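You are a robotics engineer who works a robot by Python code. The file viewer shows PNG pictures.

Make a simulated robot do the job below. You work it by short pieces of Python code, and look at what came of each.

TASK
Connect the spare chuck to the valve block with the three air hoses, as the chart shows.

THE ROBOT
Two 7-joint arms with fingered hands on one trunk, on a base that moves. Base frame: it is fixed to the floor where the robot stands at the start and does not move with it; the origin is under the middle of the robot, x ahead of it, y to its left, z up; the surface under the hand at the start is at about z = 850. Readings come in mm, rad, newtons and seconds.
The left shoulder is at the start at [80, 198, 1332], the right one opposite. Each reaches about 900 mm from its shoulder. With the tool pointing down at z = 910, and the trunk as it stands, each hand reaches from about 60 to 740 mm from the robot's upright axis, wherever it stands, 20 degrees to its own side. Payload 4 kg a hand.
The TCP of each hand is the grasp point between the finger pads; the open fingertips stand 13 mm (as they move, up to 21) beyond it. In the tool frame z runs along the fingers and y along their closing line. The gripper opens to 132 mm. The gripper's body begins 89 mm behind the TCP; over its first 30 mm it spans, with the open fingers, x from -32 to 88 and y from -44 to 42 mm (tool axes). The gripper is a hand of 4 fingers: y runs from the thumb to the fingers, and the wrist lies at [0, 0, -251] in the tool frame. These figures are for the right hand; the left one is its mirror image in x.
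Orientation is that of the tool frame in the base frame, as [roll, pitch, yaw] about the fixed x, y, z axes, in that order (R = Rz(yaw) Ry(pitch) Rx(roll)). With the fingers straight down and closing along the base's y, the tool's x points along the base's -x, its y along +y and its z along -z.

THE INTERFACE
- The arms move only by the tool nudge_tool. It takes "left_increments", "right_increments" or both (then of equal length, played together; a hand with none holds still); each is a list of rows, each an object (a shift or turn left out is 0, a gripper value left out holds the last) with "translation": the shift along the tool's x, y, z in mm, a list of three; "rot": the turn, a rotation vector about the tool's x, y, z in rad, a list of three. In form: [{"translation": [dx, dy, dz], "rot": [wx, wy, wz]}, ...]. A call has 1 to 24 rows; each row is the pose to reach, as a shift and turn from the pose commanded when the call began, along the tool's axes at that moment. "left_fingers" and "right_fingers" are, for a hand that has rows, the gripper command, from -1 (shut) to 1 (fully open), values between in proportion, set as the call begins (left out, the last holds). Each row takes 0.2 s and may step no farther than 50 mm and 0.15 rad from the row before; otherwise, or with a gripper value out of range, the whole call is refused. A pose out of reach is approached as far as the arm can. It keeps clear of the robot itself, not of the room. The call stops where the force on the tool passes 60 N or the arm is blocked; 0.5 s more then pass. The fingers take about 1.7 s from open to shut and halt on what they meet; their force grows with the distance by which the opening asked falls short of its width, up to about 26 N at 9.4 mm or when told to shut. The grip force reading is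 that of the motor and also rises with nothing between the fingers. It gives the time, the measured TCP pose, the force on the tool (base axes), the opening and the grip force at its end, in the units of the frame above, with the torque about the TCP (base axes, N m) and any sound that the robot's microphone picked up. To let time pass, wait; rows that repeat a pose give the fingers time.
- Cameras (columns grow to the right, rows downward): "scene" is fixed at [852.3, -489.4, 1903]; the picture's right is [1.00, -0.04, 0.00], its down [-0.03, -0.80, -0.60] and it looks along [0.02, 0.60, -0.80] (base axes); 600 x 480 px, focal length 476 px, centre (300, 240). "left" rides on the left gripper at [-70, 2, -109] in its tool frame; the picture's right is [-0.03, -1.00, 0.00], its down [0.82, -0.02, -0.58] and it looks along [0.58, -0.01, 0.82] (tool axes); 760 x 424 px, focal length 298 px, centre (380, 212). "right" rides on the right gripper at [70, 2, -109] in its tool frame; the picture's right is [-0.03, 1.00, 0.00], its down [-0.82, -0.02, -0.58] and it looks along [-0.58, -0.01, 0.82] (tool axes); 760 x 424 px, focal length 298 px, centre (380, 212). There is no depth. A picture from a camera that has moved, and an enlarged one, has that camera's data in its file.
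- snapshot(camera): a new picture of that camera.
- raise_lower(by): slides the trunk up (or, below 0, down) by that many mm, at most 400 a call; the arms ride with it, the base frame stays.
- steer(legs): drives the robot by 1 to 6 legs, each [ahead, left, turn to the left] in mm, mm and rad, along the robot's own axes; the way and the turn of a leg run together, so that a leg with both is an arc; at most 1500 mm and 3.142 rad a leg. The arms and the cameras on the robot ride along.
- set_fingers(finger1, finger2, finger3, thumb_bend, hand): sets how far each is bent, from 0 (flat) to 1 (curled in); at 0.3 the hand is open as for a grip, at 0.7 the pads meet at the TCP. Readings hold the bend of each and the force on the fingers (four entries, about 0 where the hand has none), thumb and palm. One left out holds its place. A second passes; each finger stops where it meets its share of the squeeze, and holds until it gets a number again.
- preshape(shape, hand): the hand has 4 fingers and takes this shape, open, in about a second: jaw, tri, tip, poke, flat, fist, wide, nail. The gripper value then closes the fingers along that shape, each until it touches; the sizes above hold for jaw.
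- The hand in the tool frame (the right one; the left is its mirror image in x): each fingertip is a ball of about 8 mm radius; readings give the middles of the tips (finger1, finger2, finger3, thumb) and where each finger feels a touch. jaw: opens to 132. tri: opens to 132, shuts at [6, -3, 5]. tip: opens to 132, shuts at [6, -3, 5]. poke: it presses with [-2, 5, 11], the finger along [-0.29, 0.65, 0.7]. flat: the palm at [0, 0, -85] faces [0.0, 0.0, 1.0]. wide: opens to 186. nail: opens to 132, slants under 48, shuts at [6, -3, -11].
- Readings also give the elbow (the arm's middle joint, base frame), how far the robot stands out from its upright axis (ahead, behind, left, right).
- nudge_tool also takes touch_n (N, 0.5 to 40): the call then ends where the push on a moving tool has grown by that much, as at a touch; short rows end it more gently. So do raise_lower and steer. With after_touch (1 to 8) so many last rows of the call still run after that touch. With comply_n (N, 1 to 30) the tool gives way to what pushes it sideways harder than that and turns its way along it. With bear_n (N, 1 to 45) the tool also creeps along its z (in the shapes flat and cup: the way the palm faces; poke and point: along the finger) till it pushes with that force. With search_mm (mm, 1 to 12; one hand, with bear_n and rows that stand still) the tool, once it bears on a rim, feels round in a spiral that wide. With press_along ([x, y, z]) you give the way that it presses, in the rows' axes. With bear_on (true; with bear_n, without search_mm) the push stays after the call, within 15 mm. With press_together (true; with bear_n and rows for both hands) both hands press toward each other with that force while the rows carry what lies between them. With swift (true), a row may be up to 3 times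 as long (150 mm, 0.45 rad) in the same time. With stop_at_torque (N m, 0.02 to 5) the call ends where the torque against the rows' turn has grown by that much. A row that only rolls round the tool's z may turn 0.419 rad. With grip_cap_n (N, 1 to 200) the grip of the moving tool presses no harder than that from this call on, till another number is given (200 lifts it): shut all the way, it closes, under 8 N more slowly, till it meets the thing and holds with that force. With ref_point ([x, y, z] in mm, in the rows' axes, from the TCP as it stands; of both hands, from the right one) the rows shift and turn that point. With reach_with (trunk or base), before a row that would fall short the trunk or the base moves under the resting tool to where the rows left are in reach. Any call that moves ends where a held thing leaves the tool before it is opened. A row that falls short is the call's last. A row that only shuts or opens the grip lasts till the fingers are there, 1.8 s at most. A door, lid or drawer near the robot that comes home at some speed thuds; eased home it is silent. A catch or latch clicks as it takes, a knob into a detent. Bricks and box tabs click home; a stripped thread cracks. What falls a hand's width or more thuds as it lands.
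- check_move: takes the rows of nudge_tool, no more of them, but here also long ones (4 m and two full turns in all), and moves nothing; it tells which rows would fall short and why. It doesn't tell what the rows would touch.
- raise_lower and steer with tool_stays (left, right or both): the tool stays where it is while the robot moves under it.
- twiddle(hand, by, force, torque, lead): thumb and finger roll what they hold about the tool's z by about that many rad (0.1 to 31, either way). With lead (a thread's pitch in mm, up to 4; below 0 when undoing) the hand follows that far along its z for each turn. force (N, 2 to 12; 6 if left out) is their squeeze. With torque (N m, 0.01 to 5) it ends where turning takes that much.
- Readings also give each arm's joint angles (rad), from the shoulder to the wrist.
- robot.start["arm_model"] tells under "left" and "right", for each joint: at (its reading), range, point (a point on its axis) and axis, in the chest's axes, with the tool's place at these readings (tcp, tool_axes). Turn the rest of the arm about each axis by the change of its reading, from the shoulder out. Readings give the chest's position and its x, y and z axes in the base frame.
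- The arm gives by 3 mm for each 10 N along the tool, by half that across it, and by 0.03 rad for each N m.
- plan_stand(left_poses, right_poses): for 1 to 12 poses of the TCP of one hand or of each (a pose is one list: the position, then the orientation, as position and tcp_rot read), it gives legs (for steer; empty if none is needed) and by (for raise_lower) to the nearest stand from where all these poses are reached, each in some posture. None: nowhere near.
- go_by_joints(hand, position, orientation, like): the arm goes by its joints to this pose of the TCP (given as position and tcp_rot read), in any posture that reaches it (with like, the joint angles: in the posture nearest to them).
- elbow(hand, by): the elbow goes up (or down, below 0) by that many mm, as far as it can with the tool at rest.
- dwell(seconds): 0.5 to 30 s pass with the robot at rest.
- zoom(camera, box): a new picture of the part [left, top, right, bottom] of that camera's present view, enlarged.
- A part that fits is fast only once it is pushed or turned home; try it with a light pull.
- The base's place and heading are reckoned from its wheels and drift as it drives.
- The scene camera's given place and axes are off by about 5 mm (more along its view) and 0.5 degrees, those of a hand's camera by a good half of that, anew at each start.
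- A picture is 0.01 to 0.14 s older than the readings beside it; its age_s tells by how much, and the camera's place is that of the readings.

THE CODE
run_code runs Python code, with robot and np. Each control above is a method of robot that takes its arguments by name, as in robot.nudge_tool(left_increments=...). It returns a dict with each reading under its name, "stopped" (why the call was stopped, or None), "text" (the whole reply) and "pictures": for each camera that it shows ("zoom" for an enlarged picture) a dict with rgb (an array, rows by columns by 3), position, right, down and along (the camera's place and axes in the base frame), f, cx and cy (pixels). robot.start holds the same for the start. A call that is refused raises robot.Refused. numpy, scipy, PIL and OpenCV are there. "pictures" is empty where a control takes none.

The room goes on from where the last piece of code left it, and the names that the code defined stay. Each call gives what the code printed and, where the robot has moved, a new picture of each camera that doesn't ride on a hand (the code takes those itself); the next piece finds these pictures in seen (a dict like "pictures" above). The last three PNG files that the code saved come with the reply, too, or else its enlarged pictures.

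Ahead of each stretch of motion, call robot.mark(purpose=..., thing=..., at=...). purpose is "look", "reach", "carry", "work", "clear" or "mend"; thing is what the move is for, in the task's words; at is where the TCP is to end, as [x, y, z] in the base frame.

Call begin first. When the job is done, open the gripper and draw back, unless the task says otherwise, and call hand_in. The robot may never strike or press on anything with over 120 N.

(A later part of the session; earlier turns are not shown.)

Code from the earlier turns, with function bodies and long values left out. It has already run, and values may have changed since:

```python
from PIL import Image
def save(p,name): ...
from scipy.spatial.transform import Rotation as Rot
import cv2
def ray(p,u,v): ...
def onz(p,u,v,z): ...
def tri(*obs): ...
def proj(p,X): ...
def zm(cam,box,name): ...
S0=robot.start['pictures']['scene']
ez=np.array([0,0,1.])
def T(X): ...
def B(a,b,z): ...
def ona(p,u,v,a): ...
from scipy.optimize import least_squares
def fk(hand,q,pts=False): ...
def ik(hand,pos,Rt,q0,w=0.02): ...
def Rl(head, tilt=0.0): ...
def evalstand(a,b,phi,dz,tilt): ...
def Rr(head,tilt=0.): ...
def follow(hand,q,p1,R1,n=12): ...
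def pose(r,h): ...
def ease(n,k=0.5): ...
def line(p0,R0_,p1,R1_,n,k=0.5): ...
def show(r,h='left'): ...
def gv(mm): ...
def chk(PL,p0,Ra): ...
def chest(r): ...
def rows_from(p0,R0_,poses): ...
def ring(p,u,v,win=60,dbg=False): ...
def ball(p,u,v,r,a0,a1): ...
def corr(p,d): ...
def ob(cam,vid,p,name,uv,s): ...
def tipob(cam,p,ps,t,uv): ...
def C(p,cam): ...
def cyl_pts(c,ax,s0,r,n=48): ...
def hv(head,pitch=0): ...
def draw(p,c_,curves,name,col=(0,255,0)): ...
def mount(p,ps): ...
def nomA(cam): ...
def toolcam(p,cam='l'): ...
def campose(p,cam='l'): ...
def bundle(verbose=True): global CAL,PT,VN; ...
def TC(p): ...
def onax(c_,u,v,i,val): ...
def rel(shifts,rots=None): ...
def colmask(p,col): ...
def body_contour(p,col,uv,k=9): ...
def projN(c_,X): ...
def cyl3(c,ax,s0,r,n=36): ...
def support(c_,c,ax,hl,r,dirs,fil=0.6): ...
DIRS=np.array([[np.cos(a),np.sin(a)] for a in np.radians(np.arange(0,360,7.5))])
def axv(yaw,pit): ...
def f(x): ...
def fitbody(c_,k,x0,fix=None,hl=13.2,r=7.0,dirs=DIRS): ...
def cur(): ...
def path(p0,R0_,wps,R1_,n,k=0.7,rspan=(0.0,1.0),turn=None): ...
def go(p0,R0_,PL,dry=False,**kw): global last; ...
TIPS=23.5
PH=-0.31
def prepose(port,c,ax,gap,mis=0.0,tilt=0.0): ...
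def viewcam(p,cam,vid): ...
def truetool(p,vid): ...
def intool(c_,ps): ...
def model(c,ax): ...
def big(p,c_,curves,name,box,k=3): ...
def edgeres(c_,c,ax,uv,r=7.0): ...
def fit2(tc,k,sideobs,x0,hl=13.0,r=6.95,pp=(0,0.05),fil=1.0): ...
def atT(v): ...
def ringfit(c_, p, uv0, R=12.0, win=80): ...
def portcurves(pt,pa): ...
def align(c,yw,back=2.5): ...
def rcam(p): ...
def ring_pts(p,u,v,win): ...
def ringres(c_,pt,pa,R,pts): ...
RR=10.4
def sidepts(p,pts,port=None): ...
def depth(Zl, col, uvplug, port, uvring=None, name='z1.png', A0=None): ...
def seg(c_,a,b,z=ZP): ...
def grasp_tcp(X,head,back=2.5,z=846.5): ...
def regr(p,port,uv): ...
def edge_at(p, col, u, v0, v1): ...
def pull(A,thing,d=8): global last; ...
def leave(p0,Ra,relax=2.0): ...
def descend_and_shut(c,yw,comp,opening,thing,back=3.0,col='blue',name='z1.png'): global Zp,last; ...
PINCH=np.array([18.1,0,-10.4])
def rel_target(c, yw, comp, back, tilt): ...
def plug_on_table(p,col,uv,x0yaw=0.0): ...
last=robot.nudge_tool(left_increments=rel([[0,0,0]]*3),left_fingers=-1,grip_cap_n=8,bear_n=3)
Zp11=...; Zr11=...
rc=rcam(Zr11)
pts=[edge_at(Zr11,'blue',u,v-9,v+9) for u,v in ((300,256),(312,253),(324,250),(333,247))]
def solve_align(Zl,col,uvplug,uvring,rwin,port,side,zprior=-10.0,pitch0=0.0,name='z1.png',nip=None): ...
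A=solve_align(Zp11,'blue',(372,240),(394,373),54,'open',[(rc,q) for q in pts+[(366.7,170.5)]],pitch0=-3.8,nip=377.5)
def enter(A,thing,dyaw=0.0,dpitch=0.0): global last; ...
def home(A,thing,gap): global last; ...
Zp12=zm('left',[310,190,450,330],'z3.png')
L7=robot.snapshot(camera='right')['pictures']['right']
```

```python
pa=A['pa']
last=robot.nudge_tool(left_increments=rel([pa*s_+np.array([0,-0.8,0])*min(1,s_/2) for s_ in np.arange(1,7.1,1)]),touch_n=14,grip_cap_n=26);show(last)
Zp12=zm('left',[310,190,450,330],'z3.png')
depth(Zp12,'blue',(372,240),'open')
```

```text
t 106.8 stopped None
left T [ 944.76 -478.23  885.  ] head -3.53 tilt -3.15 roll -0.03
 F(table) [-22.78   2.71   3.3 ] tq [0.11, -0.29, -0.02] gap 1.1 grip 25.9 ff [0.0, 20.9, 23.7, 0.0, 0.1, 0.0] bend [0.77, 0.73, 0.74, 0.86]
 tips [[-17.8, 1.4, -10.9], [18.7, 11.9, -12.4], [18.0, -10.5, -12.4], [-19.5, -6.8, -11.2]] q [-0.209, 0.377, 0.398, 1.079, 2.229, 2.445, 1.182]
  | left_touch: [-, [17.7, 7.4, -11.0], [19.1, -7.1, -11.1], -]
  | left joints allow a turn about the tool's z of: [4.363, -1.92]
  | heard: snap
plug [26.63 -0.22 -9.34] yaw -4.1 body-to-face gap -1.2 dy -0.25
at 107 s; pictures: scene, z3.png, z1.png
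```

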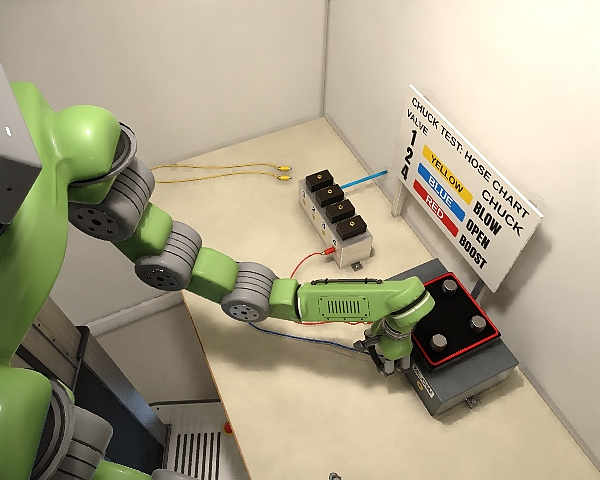

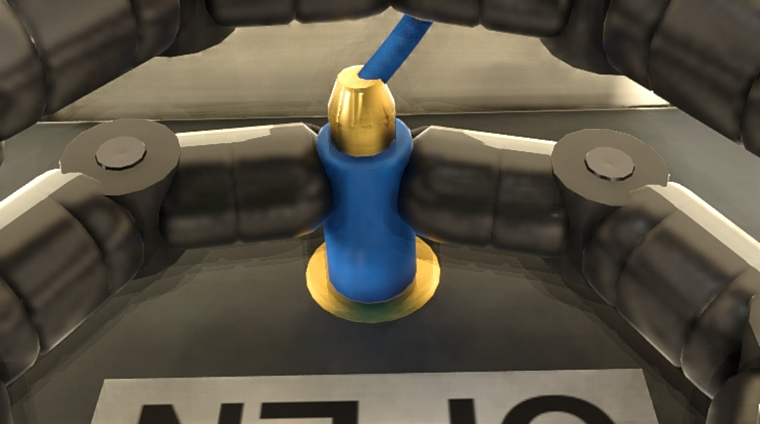

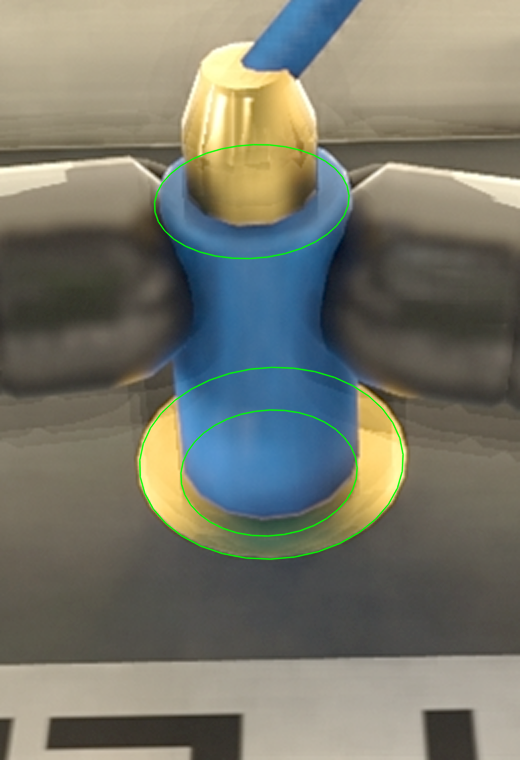

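```python
pull(A,'blue air hose in chuck port OPEN',d=12.5)
Zp12=zm('left',[310,190,450,330],'z3.png');depth(Zp12,'blue',(372,240),'open')
s0=C(S0,'s')
def plen(pts): 
    X=np.array([onz(s0,u,v,853) for u,v in pts]);return np.linalg.norm(np.diff(X,axis=0),axis=1).sum()
print('blue length',plen([(189,236),(187,247),(192,265),(205,290),(220,310),(233,318),(245,318),(251,308),(248,296),(235,281),(218,263),(205,250),(200,240),(202,230)]))
print('yellow length',plen([(277,169),(262,164),(240,165),(205,168),(170,166),(155,168),(147,174),(152,181),(175,182),(200,180),(230,174),(255,172),(277,177)]))
a=zm('scene',[140,190,380,390],'z2.png');a=zm('right',[480,180,760,330],'z3.png')
```

```text
t 108.4 stopped None
left T [ 942.55 -478.04  886.  ] head -3.53 tilt -3.04 roll -0.03
 F(table) [ 4.12  0.73 -0.8 ] tq [-0.04, 0.05, 0.01] gap 1.1 grip 25.8 ff [0.0, 21.8, 22.3, 0.0, 0.0, 0.0] bend [0.77, 0.73, 0.74, 0.86]
 tips [[-17.8, 1.4, -10.9], [18.6, 10.8, -11.8], [18.0, -10.5, -12.4], [-19.5, -6.8, -11.2]] q [-0.22, 0.344, 0.426, 1.103, 2.203, 2.475, 1.168]
  | left_touch: [-, [18.2, 7.3, -11.7], [19.5, -7.3, -11.1], -]
  | left joints allow a turn about the tool's z of: [4.363, -1.92]
plug [28.91 -0.88 -9.34] yaw -2.2 body-to-face gap -2.0 dy 0.0
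blue length 661.8743092257563
yellow length 842.4484423214616
at 108 s; pictures: scene, z1.png, z2.png, z3.png
```

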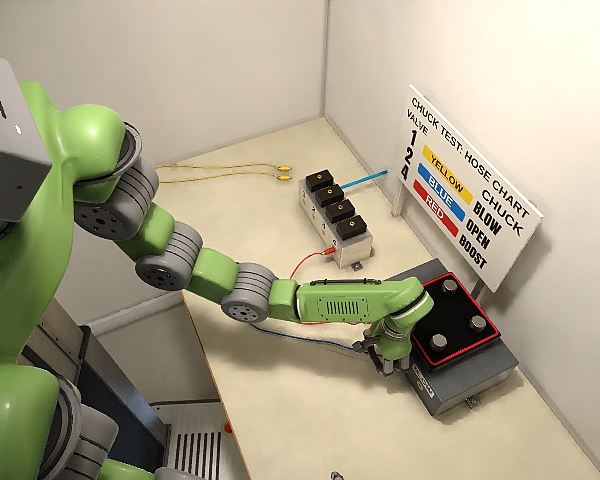

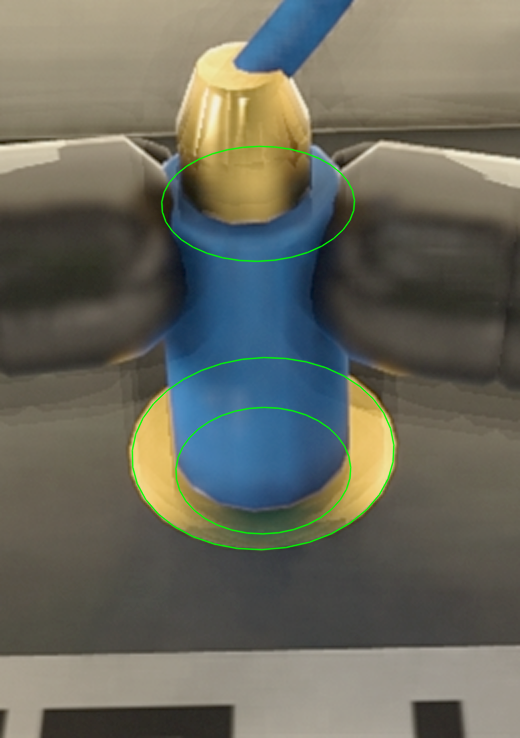

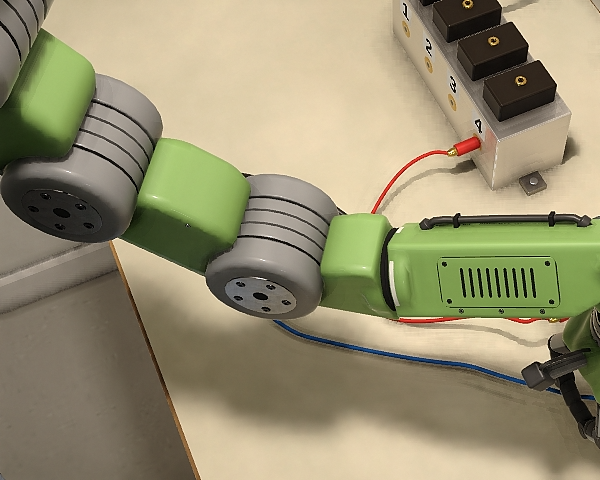

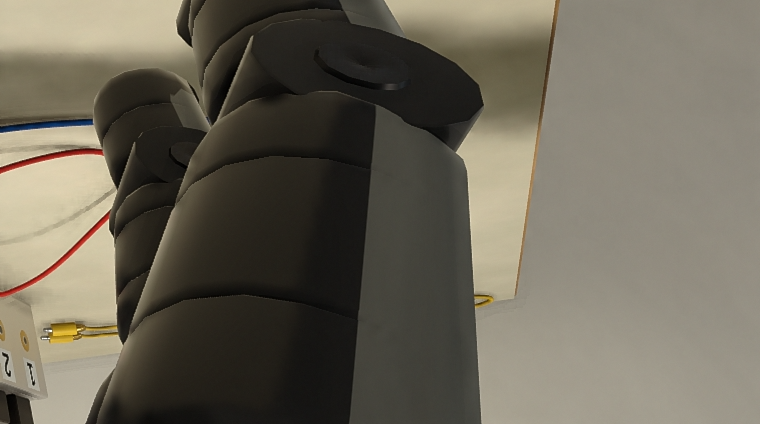

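```python
p0,Ra=cur();t0=T(p0)
PL=leave(p0,Ra,1.0)
robot.mark(purpose='clear',thing='blue air hose',at=[float(x) for x in PL[3][0]])
go(p0,Ra,PL[:1]+PL[2:],left_fingers=gv(25))
p0,Ra=cur();t0=T(p0)
bA=PT['bA'].copy();pg,Rg=grasp_tcp(bA,94);p1=pg.copy();p1[2]=878
for wps in ([B(t0[0]-25,t0[1]+15,928),B(880,-300,930),B(830,-80,915),B(740,45,897),p1],):
    PL=path(p0,Ra,wps,Rg,24,k=0.8,rspan=(0.1,1.0))
    go(p0,Ra,PL,dry=True)
    go(p0,Ra,PL[:-2]+[(p1,Rg),(pg,Rg)],dry=True)
```

```text
max step 13.8 0.0 every row is in reach
t 109.9 stopped None
left T [ 937.7  -477.92  907.7 ] head -3.53 tilt -3.04 roll -0.03
 F(table) [0.33 0.51 0.  ] tq [-0.02, 0.01, 0.02] gap 24.1 grip 0.0 ff [0.0, 0.0, 0.0, 0.0, 0.0, 0.0] bend [0.68, 0.68, 0.68, 0.52]
 tips [[-17.5, 19.8, -9.9], [18.1, 20.8, -11.2], [18.3, -20.8, -11.1], [-18.0, -21.1, -10.6]] q [-0.223, 0.312, 0.511, 1.101, 2.119, 2.583, 1.087]
  | left joints allow a turn about the tool's z of: [4.363, -2.094]
max step 39.2 0.089 every row is in reach
max step 39.2 0.129 every row is in reach
at 110 s; pictures: scene
```

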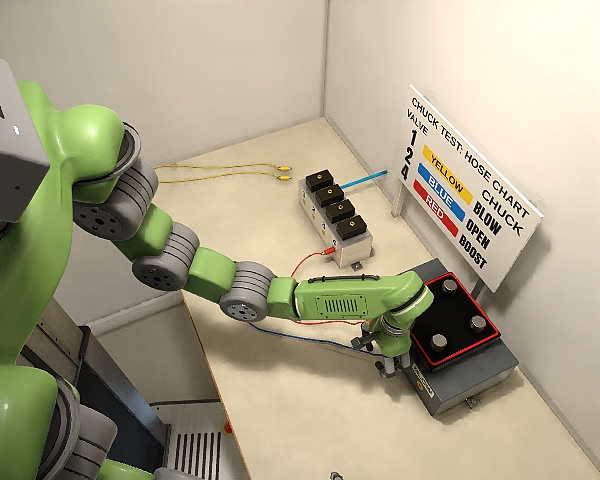

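```python
robot.mark(purpose='reach',thing='blue air hose, second plug',at=[float(x) for x in pg])
go(p0,Ra,PL)
L7=robot.snapshot(camera='left')['pictures']['left']; save(L7,'l.png')
Zp=zm('left',[270,90,490,290],'z1.png')
```

```text
max step 39.2 0.089 every row is in reach
t 115.7 stopped None
left T [659.5   67.86 877.  ] head 93.99 tilt 0.06 roll -0.26
 F(table) [-0.37  0.92 -0.2 ] tq [-0.01, -0.04, -0.01] gap 24.1 grip 0.1 ff [0.0, 0.0, 0.1, 0.0, 0.1, 0.0] bend [0.68, 0.68, 0.68, 0.52]
 tips [[-17.5, 19.8, -9.9], [18.1, 20.8, -11.2], [18.3, -20.8, -11.1], [-18.0, -21.1, -10.6]] q [1.539, -0.559, 0.812, 1.73, 2.058, 2.621, 0.986]
  | left joints allow a turn about the tool's z of: [4.363, -2.094]
at 116 s; pictures: scene, l.png, z1.png
```

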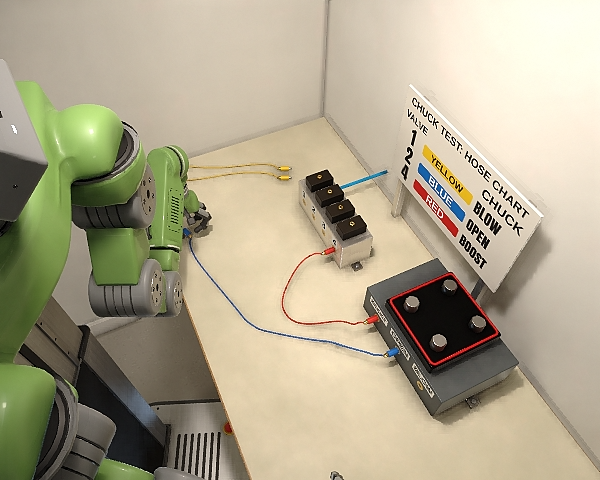

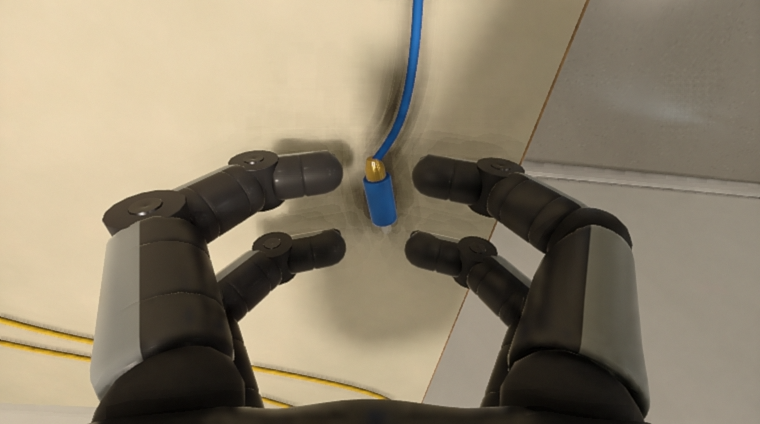

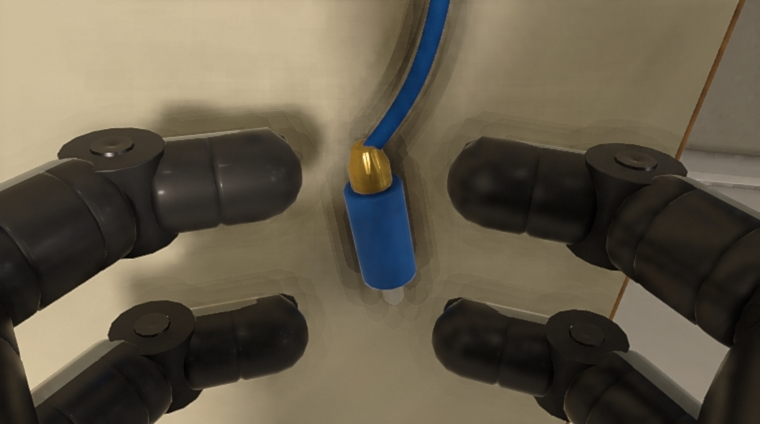

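```python
c,yw=plug_on_table(Zp,'blue',(380,240),-0.2)
def come_down(c,yw,col,thing,comp=-4.5,back=1.5,tilt=-4.5,gap=17.5,uv=(368,290)):
    global last,Zp
    t,w=rel_target(c,yw,comp,back,tilt);dn=pose(last,'left')[1].T@(-ez);dz=t@dn;txy=t-dn*dz;print('move',t,np.degrees(w))
    n=max(3,int(np.ceil(np.linalg.norm(w)/0.12))+1)
    fr=np.minimum(1,np.arange(1,n+1)/(n-1));zf=(np.arange(1,n+1)/n)**1.5
    rows=rel([txy*a+dn*(dz-8)*b for a,b in zip(fr,zf)],[w*a for a in fr])
    tx=robot.check_move(left_increments=rows+rel([t],[w]))['text'].split('\n')[0];print(tx)
    if 'fall short' in tx: return None
    robot.mark(purpose='reach',thing=thing,at=atT(t))
    last=robot.nudge_tool(left_increments=rows,left_fingers=gv(gap));show(last)
    Zp=zm('left',[300,130,460,300],'z2.png')
    return plug_on_table(Zp,col,uv)
res=come_down(c,yw,'blue','blue air hose, second plug')
```

```text
plug in tool [12.17 -2.18 20.2 ] yaw -11.34 hl,r [13.04  6.66] res 1.46 z 876.9 877.0
move [-7.45  3.3  29.1 ] [ -0.88  -4.56 -15.82]
every row is in reach
t 117.0 stopped None
left T [663.71  60.94 857.3 ] head 109.63 tilt -4.58 roll 0.38
 F(table) [0.25 0.33 0.1 ] tq [0.03, 0.03, -0.01] gap 16.6 grip 0.0 ff [0.1, 0.0, 0.0, 0.1, 0.1, 0.1] bend [0.71, 0.71, 0.71, 0.54]
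 tips [[-18.0, 17.0, -10.7], [17.9, 15.9, -10.9], [18.3, -15.8, -10.7], [-18.1, -17.0, -10.7]] q [1.569, -0.494, 0.716, 1.707, 2.126, 2.621, 1.255]
  | left joints allow a turn about the tool's z of: [4.538, -1.92]
plug in tool [20.09 -0.09 -1.84] yaw 4.34 hl,r [13.26  6.7 ] res 1.76 z 855.8 857.3
at 117 s; pictures: scene, z2.png
```

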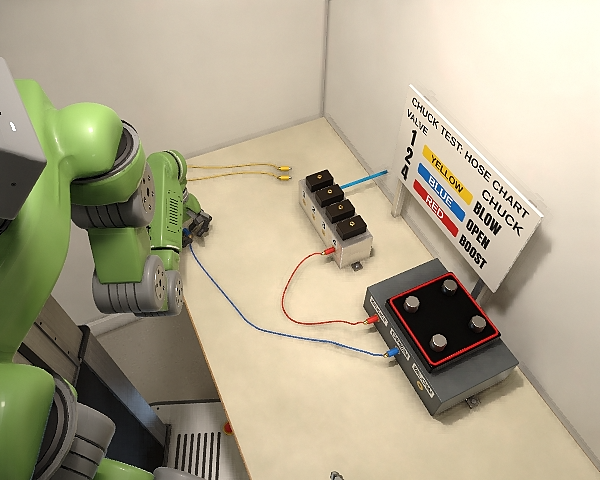

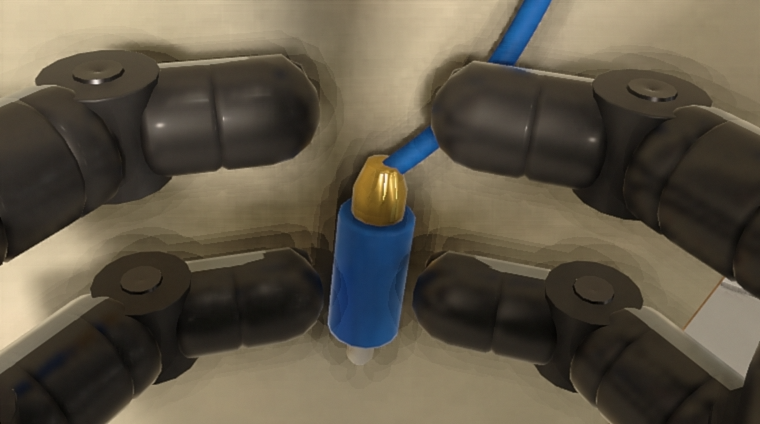

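```python
def set_and_shut(c,yw,col,back=1.5,tilt=-4.5):
    global last,Zp
    dn=pose(last,'left')[1].T@(-ez);t=c-axv(yw,0)*back-PINCH;dz=t@dn;txy=t-dn*dz;print('move',txy,dz)
    S=[txy+dn*z for z in (dz*.35,dz-3.5,dz-2,dz-1,dz,dz+1,dz+2,dz+3,dz+4)]
    last=robot.nudge_tool(left_increments=rel(S),touch_n=5);show(last)
    a=zm('left',[300,130,460,300],'z2.png')
    last=robot.nudge_tool(left_increments=rel([[0,0,0]]*3),left_fingers=-1,grip_cap_n=8,bear_n=3);show(last)
    Zp=zm('left',[300,130,460,300],'z1.png')
    return plug_on_table(Zp,col,(368,300)) if col else None
c,yw=set_and_shut(*res,'blue')
```

```text
move [-0.2  -0.15  0.01] 8.576504304019153
t 118.9 stopped stopped in row 7 (left hand): the force on the tool changed by as much as was asked; the commanded pose now lies on the row's line, as far along as the tool got
left T [662.03  62.09 849.  ] head 109.63 tilt -4.58 roll 0.38
 F(table) [-0.78 -1.3   2.2 ] tq [-0.01, 0.01, 0.0] gap 18.0 grip 0.0 ff [0.1, 0.3, 0.4, 0.0, 0.0, 0.1] bend [0.7, 0.7, 0.71, 0.55]
 tips [[-18.0, 17.0, -10.7], [18.4, 16.3, -11.2], [18.3, -15.8, -10.7], [-19.2, -16.2, -11.9]] q [1.576, -0.48, 0.675, 1.716, 2.155, 2.583, 1.278]
  | left_touch: [-, -, [23.0, -10.8, -3.3], -]
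  | left joints allow a turn about the tool's z of: [4.538, -1.92]
  | stopped in row 7 (left hand): the force on the tool changed by as much as was asked; the commanded pose now lies on the row's line, as far along as the tool got
t 121.0 stopped None
left T [662.26  59.6  849.3 ] head 109.74 tilt -4.64 roll 0.21
 F(table) [-1.22 -0.56  1.5 ] tq [-0.02, -0.01, 0.02] gap 2.4 grip 8.0 ff [0.1, 6.2, 5.8, 0.1, 0.1, 0.0] bend [0.76, 0.72, 0.73, 0.61]
 tips [[-18.2, 3.0, -10.1], [17.7, 12.2, -11.0], [17.8, -12.5, -11.6], [-18.7, -8.1, -11.5]] q [1.576, -0.483, 0.679, 1.717, 2.154, 2.587, 1.276]
  | left_mean force: [-0.8, -1.65, 3.16]
  | left_touch: [-, [18.0, 8.4, -11.1], [18.3, -5.9, -12.0], -]
  | right_mean force: [0.05, -0.15, -0.16]
  | left joints allow a turn about the tool's z of: [4.538, -1.92]
plug in tool [20.52  0.38 -9.87] yaw -8.73 hl,r [13.41  6.66] res 2.0 z 848.0 849.3
at 121 s; pictures: scene, z2.png, z1.png
```

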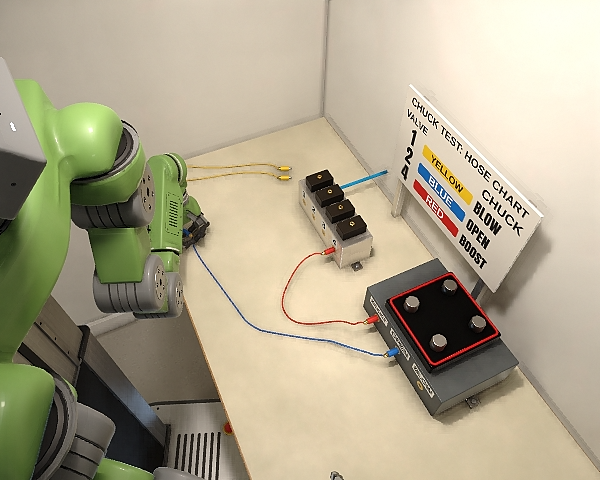

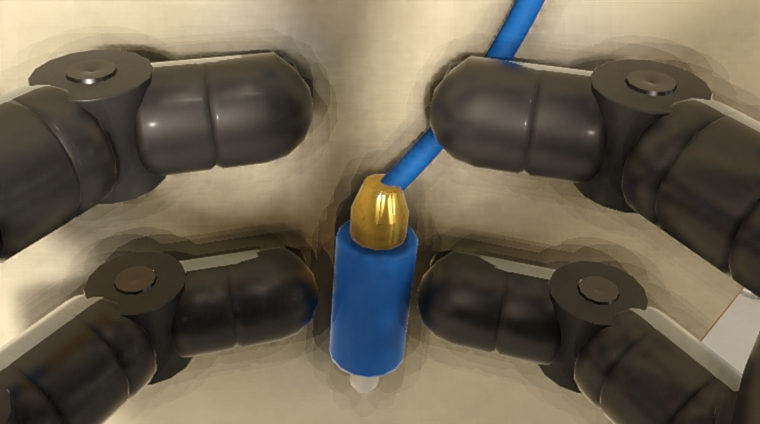

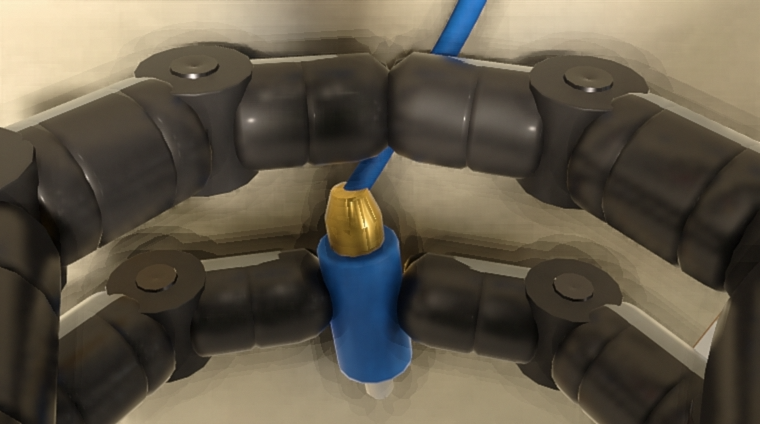

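```python
c_in=c.copy();ax_in=axv(np.radians(-5.5),np.radians(-4.6))
p1,R1_=prepose('v2',c_in,ax_in,14,mis=1.5,tilt=-3.2);print(T(p1))
p0,Ra=cur();t0=T(p0)
PL=[(p0+ez*8,Ra),(p0+ez*17,Ra)]+path(p0+ez*17,Ra,[B(690,58,888),B(780,25,910),B(870,-32,900),p1],R1_,20,k=0.8,rspan=(0.03,0.92))
print([T(p).round() for p,_ in PL])
robot.mark(purpose='carry',thing='blue air hose to valve port 2',at=[float(x) for x in p1])
if go(p0,Ra,PL,grip_cap_n=18):
    L7=robot.snapshot(camera='left')['pictures']['left']; save(L7,'l.png')
    Zp11=zm('left',[310,190,450,330],'z1.png');Zr11=zm('right',[440,270,530,320],'z2.png')
```

```text
[926.14 -47.67 885.1 ]
[array([663.,  60., 857.]), array([663.,  60., 866.]), array([666.,  60., 869.]), array([672.,  59., 875.]), array([680.,  59., 882.]), array([692.,  58., 889.]), array([706.,  55., 895.]), array([722.,  50., 900.]), array([739.,  43., 905.]), array([757.,  36., 908.]), array([776.,  27., 910.]), array([795.,  17., 910.]), array([812.,   5., 908.]), array([829.,  -7., 906.]), array([845., -18., 904.]), array([861., -28., 901.]), array([877., -35., 899.]), array([891., -39., 895.]), array([904., -43., 892.]), array([914., -46., 889.]), array([922., -47., 887.]), array([926., -48., 885.])]
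max step 21.1 0.126 every row is in reach
t 125.8 stopped None
left T [926.4  -47.85 885.6 ] head -4.22 tilt -3.21 roll 0.09
 F(table) [-0.88  0.49  0.1 ] tq [-0.01, 0.05, -0.01] gap 1.7 grip 18.0 ff [0.0, 14.3, 14.1, 0.0, 0.1, 0.0] bend [0.77, 0.73, 0.73, 0.86]
 tips [[-18.2, 3.0, -10.1], [17.6, 13.1, -12.0], [17.8, -12.5, -11.6], [-18.6, -6.7, -10.4]] q [0.738, -0.166, 0.97, 1.066, 2.145, 2.485, 0.175]
  | left_touch: [-, [18.0, 7.4, -12.1], [18.9, -6.8, -11.5], -]
  | left joints allow a turn about the tool's z of: [3.491, -3.142]
at 126 s; pictures: scene, l.png, z1.png, z2.png
```

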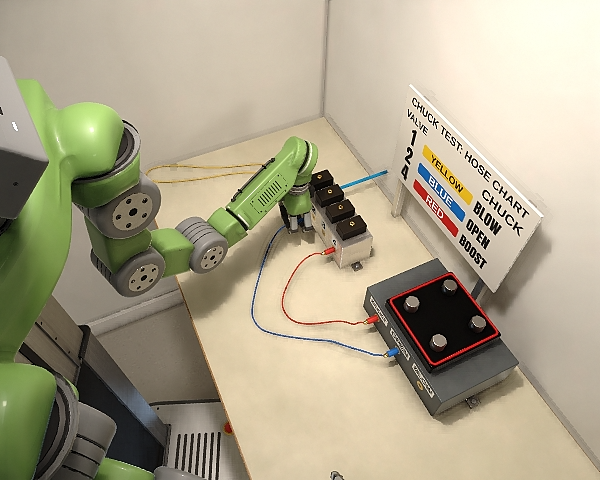

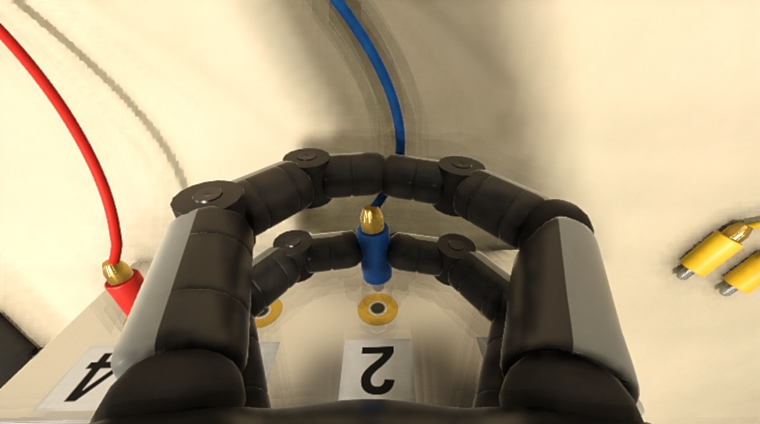

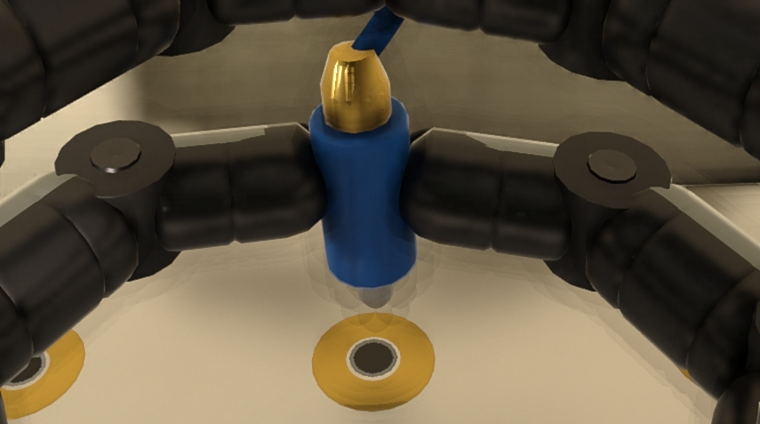

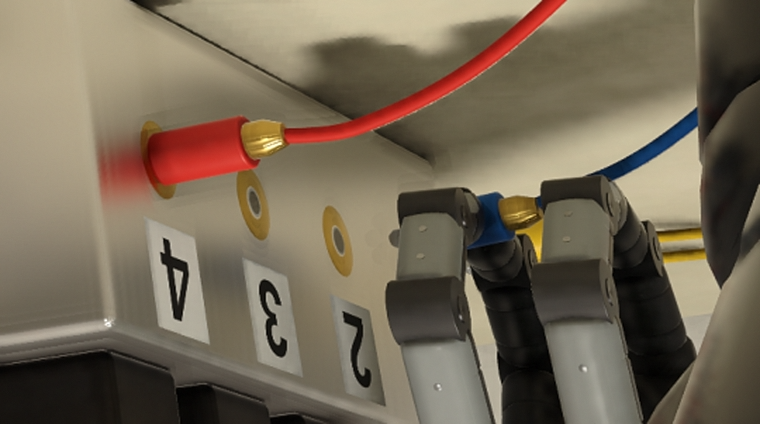

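```python
uv=ring(Zr11,338,241,45,True);rc=regr(Zr11,'v2',uv)
pts=[edge_at(Zr11,'blue',u,205,182) for u in (484,490,496)]+[edge_at(Zr11,'blue',u,233,256) for u in (478,490,502)];print(pts)
A=solve_align(Zp11,'blue',(365,210),(373,361),55,'v2',[(rc,q) for q in pts],pitch0=-4.6,nip=375.5)
big(Zr11,intool(rc,A['ps']),model(A['c'],A['ax'])+[cyl3(A['pt'],A['pa'],0,RR),[A['pt'],A['pt']-A['pa']*60]],'z2.png',[310,160,560,300],3)
```

```text
337.2 241.4 23.1 72.1
side view shift [ 1.09 -1.7 ]
[(484.5, 194.69705340699815), (490.5, 193.43605442176872), (496.5, 192.40761075350247), (478.5, 246.6335676625659), (490.5, 244.41379310344828), (502.5, 241.59548058561427)]
plug [ 21.38   0.22 -10.24] yaw,pitch [-5.69 -4.46] tool corr [-0.46  0.48  0.95] side res [-0.03 -0.01 -0.05  0.01  0.02 -0.14]
gap 13.43 off [0.15 1.09 1.31] port axis yaw,pitch [-3.94 -3.24]
at 126 s; pictures: z1.png, z2.png
```

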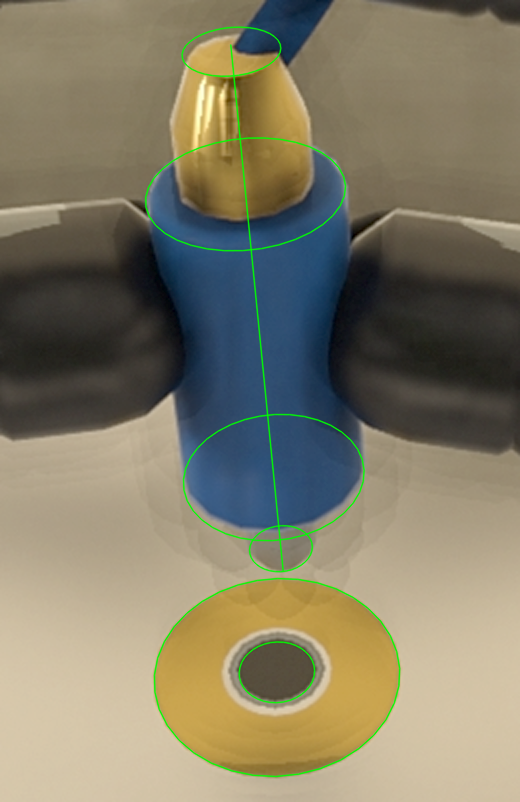

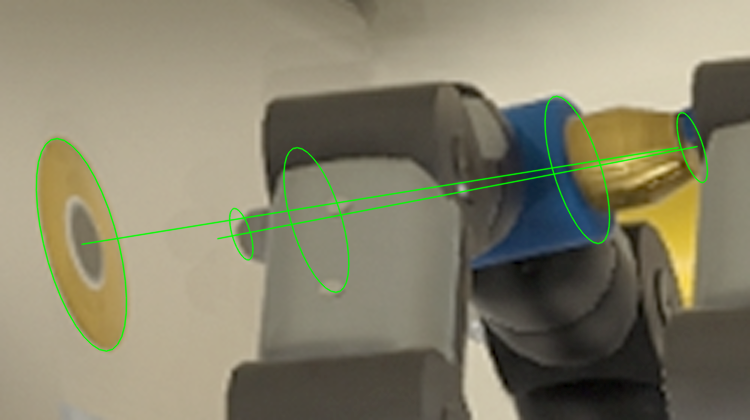

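```python
enter(A,'blue air hose into valve port 2')
Zp12=zm('left',[310,190,450,330],'z3.png');Zr13=zm('right',[440,270,530,320],'z2.png')
g=depth(Zp12,'blue',(365,210),'v2')
```

```text
t 128.3 stopped stopped in row 10 (left hand): the force on the tool changed by as much as was asked; the commanded pose now lies on the row's line, as far along as the tool got
left T [944.49 -47.79 882.5 ] head -4.28 tilt -3.09 roll -0.03
 F(table) [-3.09 -1.61  0.  ] tq [0.04, -0.04, -0.04] gap 1.5 grip 17.9 ff [0.0, 15.1, 14.2, 0.1, 0.1, 0.0] bend [0.77, 0.73, 0.74, 0.86]
 tips [[-18.2, 3.0, -10.1], [17.6, 13.1, -12.0], [18.5, -11.2, -13.3], [-18.6, -6.7, -10.4]] q [0.724, -0.082, 0.909, 1.028, 2.173, 2.45, 0.216]
  | left_touch: [-, [18.1, 8.1, -12.2], [18.8, -6.3, -11.9], -]
  | left joints allow a turn about the tool's z of: [3.491, -3.142]
  | stopped in row 10 (left hand): the force on the tool changed by as much as was asked; the commanded pose now lies on the row's line, as far along as the tool got
plug [ 21.73   0.61 -10.24] yaw -3.8 body-to-face gap 7.8 dy 0.0
at 128 s; pictures: scene, z3.png, z2.png, z1.png
```

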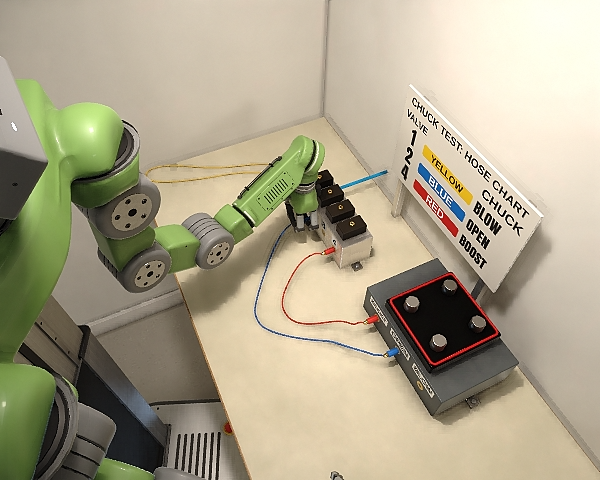

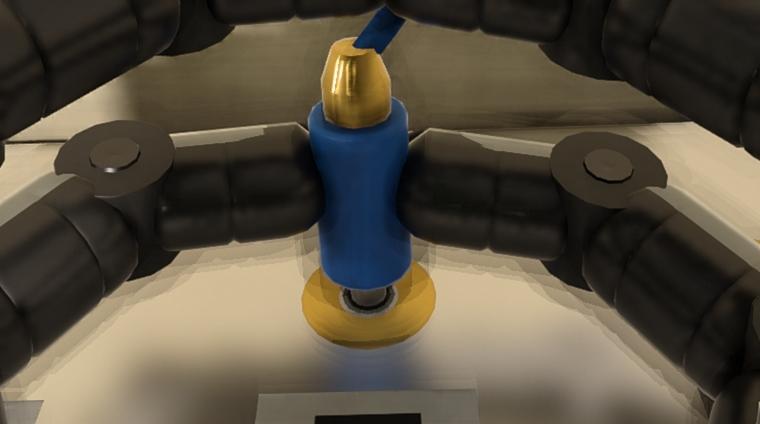

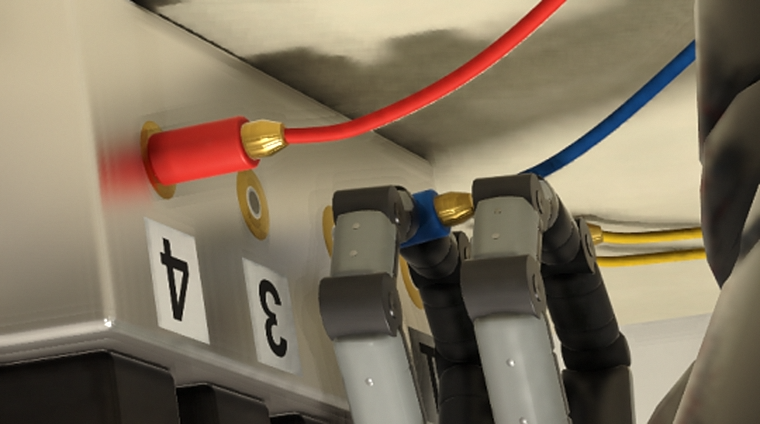

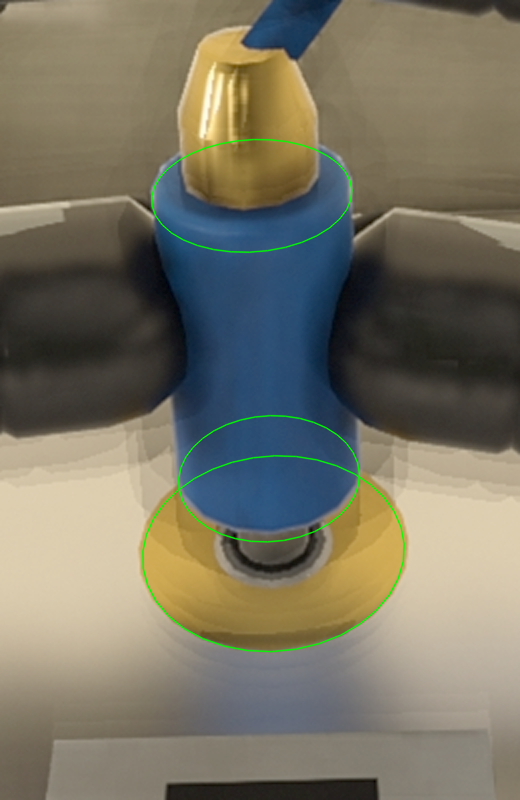

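```python
def home(A,thing,gap):
    global last
    pa=A['pa'];n=12;D=gap+8
    last=robot.nudge_tool(left_increments=rel([pa*D*(i+1)/n for i in range(n)]),touch_n=24,grip_cap_n=24);show(last)
    ok='snap' in last['text']
    if ok:
        F=-T(last['left_wrist_force'])[0]
        pull(A,thing,d=float(np.clip(F*0.42+3.2,5,14)))
    return ok
print(home(A,'blue air hose in valve port 2',g))
Zp12=zm('left',[310,190,450,330],'z3.png');Zr13=zm('right',[440,270,530,320],'z2.png')
depth(Zp12,'blue',(365,210),'v2')
```

```text
t 131.0 stopped None
left T [953.59 -48.65 882.9 ] head -3.76 tilt -2.75 roll 0.03
 F(table) [-23.35   1.65   1.8 ] tq [0.16, -0.44, 0.16] gap 1.4 grip 23.9 ff [0.0, 19.3, 24.3, 0.0, 0.0, 0.0] bend [0.77, 0.73, 0.74, 0.86]
 tips [[-17.9, 2.3, -10.5], [17.6, 13.1, -12.0], [18.5, -11.2, -13.3], [-18.6, -6.7, -10.4]] q [0.716, -0.03, 0.866, 1.009, 2.194, 2.424, 0.251]
  | left_touch: [-, [18.2, 7.9, -11.8], [18.6, -6.5, -12.6], -]
  | left joints allow a turn about the tool's z of: [3.491, -2.967]
  | heard: snap
t 131.9 stopped None
left T [951.06 -47.45 883.4 ] head -4.05 tilt -3.09 roll 0.09
 F(table) [ 5.88 -0.24  0.3 ] tq [0.0, 0.08, 0.04] gap 1.4 grip 24.3 ff [0.1, 20.1, 20.5, 0.0, 0.0, 0.1] bend [0.77, 0.73, 0.74, 0.86]
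 tips [[-17.9, 2.3, -10.5], [17.6, 13.1, -12.0], [18.5, -11.2, -13.3], [-18.6, -6.7, -10.4]] q [0.723, -0.066, 0.902, 1.023, 2.173, 2.45, 0.22]
  | left_touch: [-, [18.6, 8.0, -12.2], [18.8, -5.5, -13.3], -]
  | left joints allow a turn about the tool's z of: [3.491, -3.142]
True
plug [ 22.02   0.72 -10.24] yaw -3.9 body-to-face gap 0.6 dy 0.0
at 132 s; pictures: scene, z3.png, z2.png, z1.png
```

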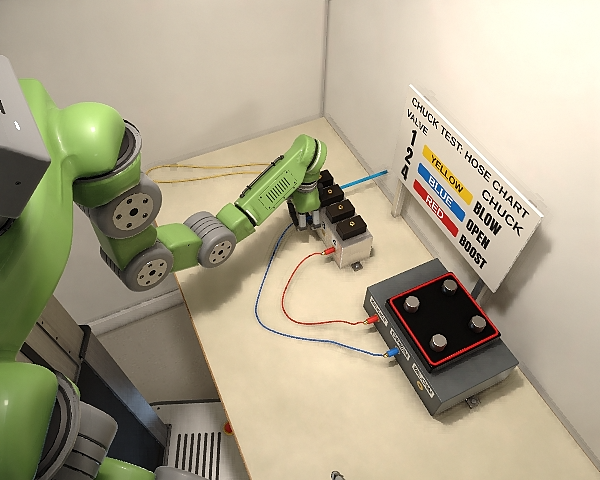

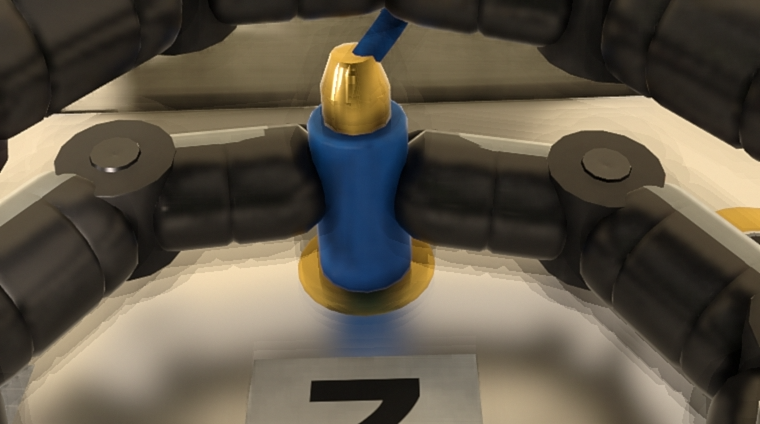

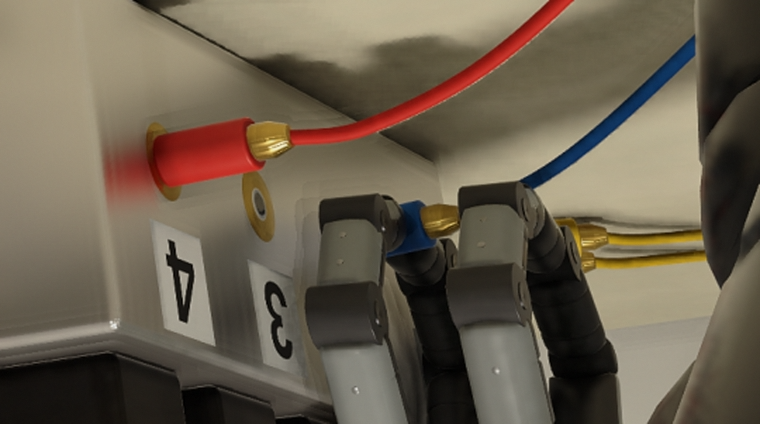

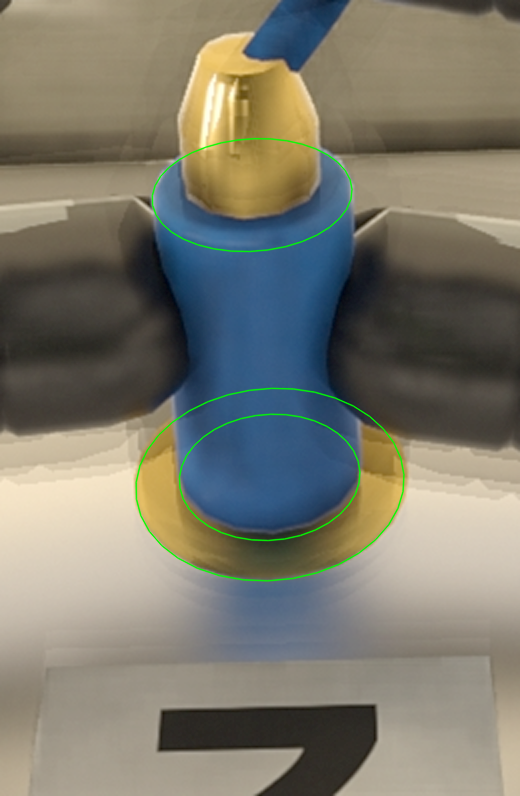

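```python
p0,Ra=cur()
PL=leave(p0,Ra,1.5)
robot.mark(purpose='clear',thing='blue air hose',at=[float(x) for x in PL[3][0]])
go(p0,Ra,PL[:1]+PL[2:],left_fingers=gv(25))
p0,Ra=cur();t0=T(p0)
M=(PT['yn']+PT['yf'])/2;Rg=Rl(-25,-6);ball_=np.array([18,-36,5.5]);M[2]=861
pl=M-Rg@ball_;p1=pl+ez*30;print(T(pl))
PL=path(p0,Ra,[B(918,-35,925),B(905,60,925),B(930,130,910),p1],Rg,12,k=0.8,rspan=(0.3,1.0))
print([T(p).round() for p,_ in PL])
robot.mark(purpose='reach',thing='yellow air hose',at=[float(x) for x in pl])
if go(p0,Ra,PL,left_fingers=gv(56)):
    L7=robot.snapshot(camera='left')['pictures']['left']; save(L7,'l.png')
    Zp=zm('left',[350,90,560,270],'z1.png');Zr13=zm('right',[440,270,530,320],'z2.png')
```

```text
max step 13.8 0.0 every row is in reach
t 133.7 stopped None
left T [942.26 -47.92 905.9 ] head -4.11 tilt -3.21 roll 0.09
 F(table) [-0.66  0.5   0.4 ] tq [-0.01, -0.02, 0.01] gap 25.1 grip 0.1 ff [0.0, 0.1, 0.0, 0.0, 0.1, 0.0] bend [0.68, 0.68, 0.68, 0.53]
 tips [[-18.0, 21.3, -10.7], [18.5, 20.4, -11.2], [17.5, -20.2, -11.3], [-19.4, -20.0, -9.6]] q [0.724, -0.112, 1.0, 1.011, 2.103, 2.543, 0.147]
  | left joints allow a turn about the tool's z of: [3.491, -3.142]
[965.86 146.6  868.35]
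[array([937., -47., 911.]), array([926., -42., 920.]), array([915., -27., 925.]), array([910.,  -3., 925.]), array([907.,  25., 925.]), array([905.,  54., 925.]), array([908.,  82., 923.]), array([916., 108., 917.]), array([929., 129., 911.]), array([945., 140., 905.]), array([958., 145., 901.]), array([966., 147., 898.])]
max step 29.0 0.049 every row is in reach
t 136.5 stopped None
left T [966.   146.49 897.1 ] head -25.19 tilt -6.25 roll 0.03
 F(table) [-0.72  0.09  0.2 ] tq [-0.03, 0.01, 0.01] gap 55.8 grip 0.2 ff [0.0, 0.1, 0.0, 0.0, 0.0, 0.0] bend [0.55, 0.55, 0.55, 0.4]
 tips [[-18.2, 35.4, -5.9], [17.6, 35.7, -5.4], [18.4, -35.3, -5.2], [-18.7, -36.1, -5.1]] q [1.023, 0.48, 0.628, 0.586, 2.286, 2.175, -0.271]
  | left joints allow a turn about the tool's z of: [2.793, -3.316]
at 137 s; pictures: scene, l.png, z1.png, z2.png
```

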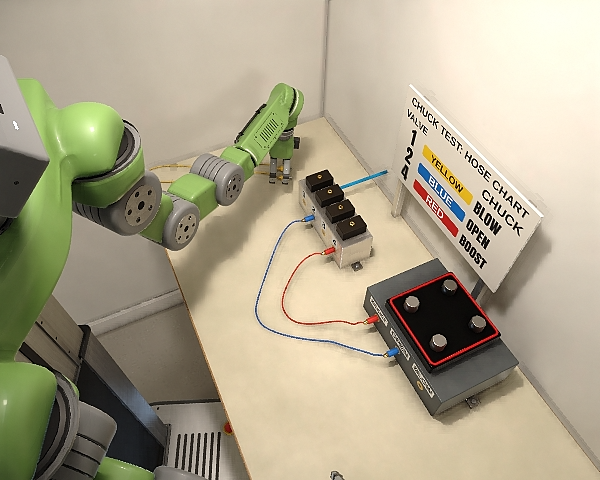

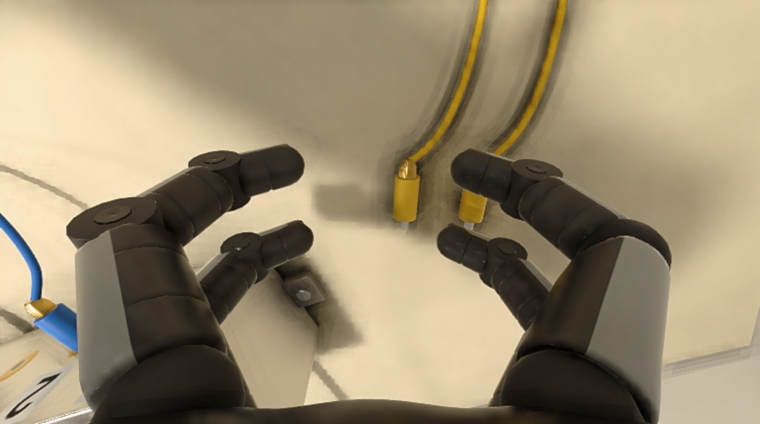

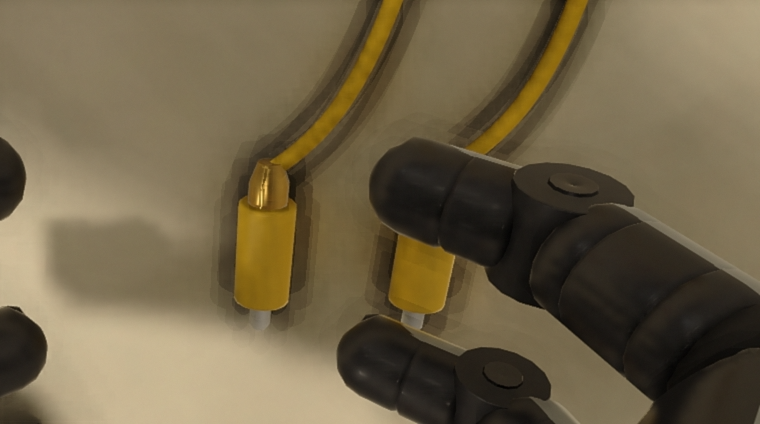

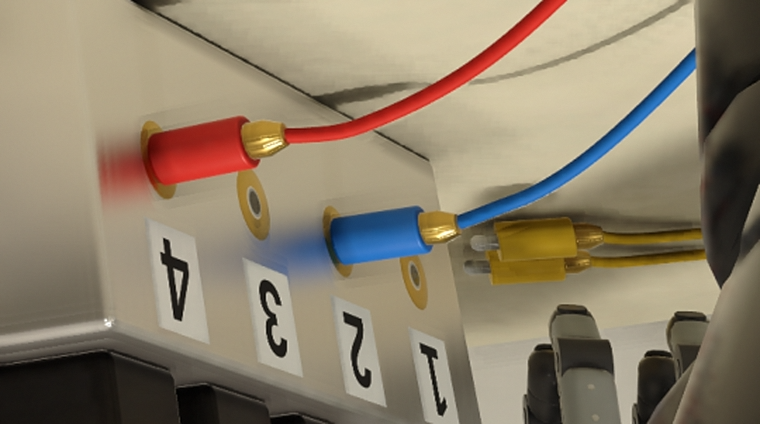

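```python
def ymask(p):
    im=np.asarray(p['rgb']).astype(np.uint8);hsv=cv2.cvtColor(cv2.GaussianBlur(im,(3,3),0),cv2.COLOR_RGB2HSV).astype(int)
    return ((hsv[...,0]>16)&(hsv[...,0]<32)&(hsv[...,1]>185)&(hsv[...,2]>70)).astype(np.uint8)
def ybody(p,poly,name='z3.png'):
    m=ymask(p);r_=np.zeros_like(m);cv2.fillPoly(r_,[np.array(poly,np.int32)],1);m=cv2.morphologyEx(m&r_,cv2.MORPH_OPEN,np.ones((3,3),np.uint8))
    cs,_=cv2.findContours(m,cv2.RETR_EXTERNAL,cv2.CHAIN_APPROX_NONE);k=max(cs,key=len)
    im=np.asarray(p['rgb']).astype(np.uint8).copy();cv2.drawContours(im,[k],-1,(255,0,255),1);Image.fromarray(im).save(name)
    return k[:,0].astype(float)+.5
k=ybody(Zp,[(225,193),(305,193),(305,320),(225,320)])
c,yw=plug_on_table(Zp,k,None);tc=TC(Zp)
print('far front',onax(tc,418,300,2,c[2]-1.2),'near front',onax(tc,262,297,2,c[2]-1.2))
print('joint',onax(tc,503,374,0,8.5),onax(tc,573,184,0,-27.5))
for uv in [(300,152),(335,110),(365,60)]: print('hose',onax(tc,*uv,2,c[2]+7)-c)
```

```text
plug in tool [ 21.03 -17.1   37.75] yaw -0.25 hl,r [13.59  6.6 ] res 0.56 z 896.2 897.1
far front [ 33.83 -57.25  36.55] near front [ 34.01 -17.35  36.55]
joint [  8.5  -52.28 -19.53] [-27.5  -51.79 -20.36]
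hose [-23.27  -6.95   7.  ]
hose [-33.69 -13.76   7.  ]
hose [-45.1  -18.72   7.  ]
at 137 s; pictures: z3.png
```

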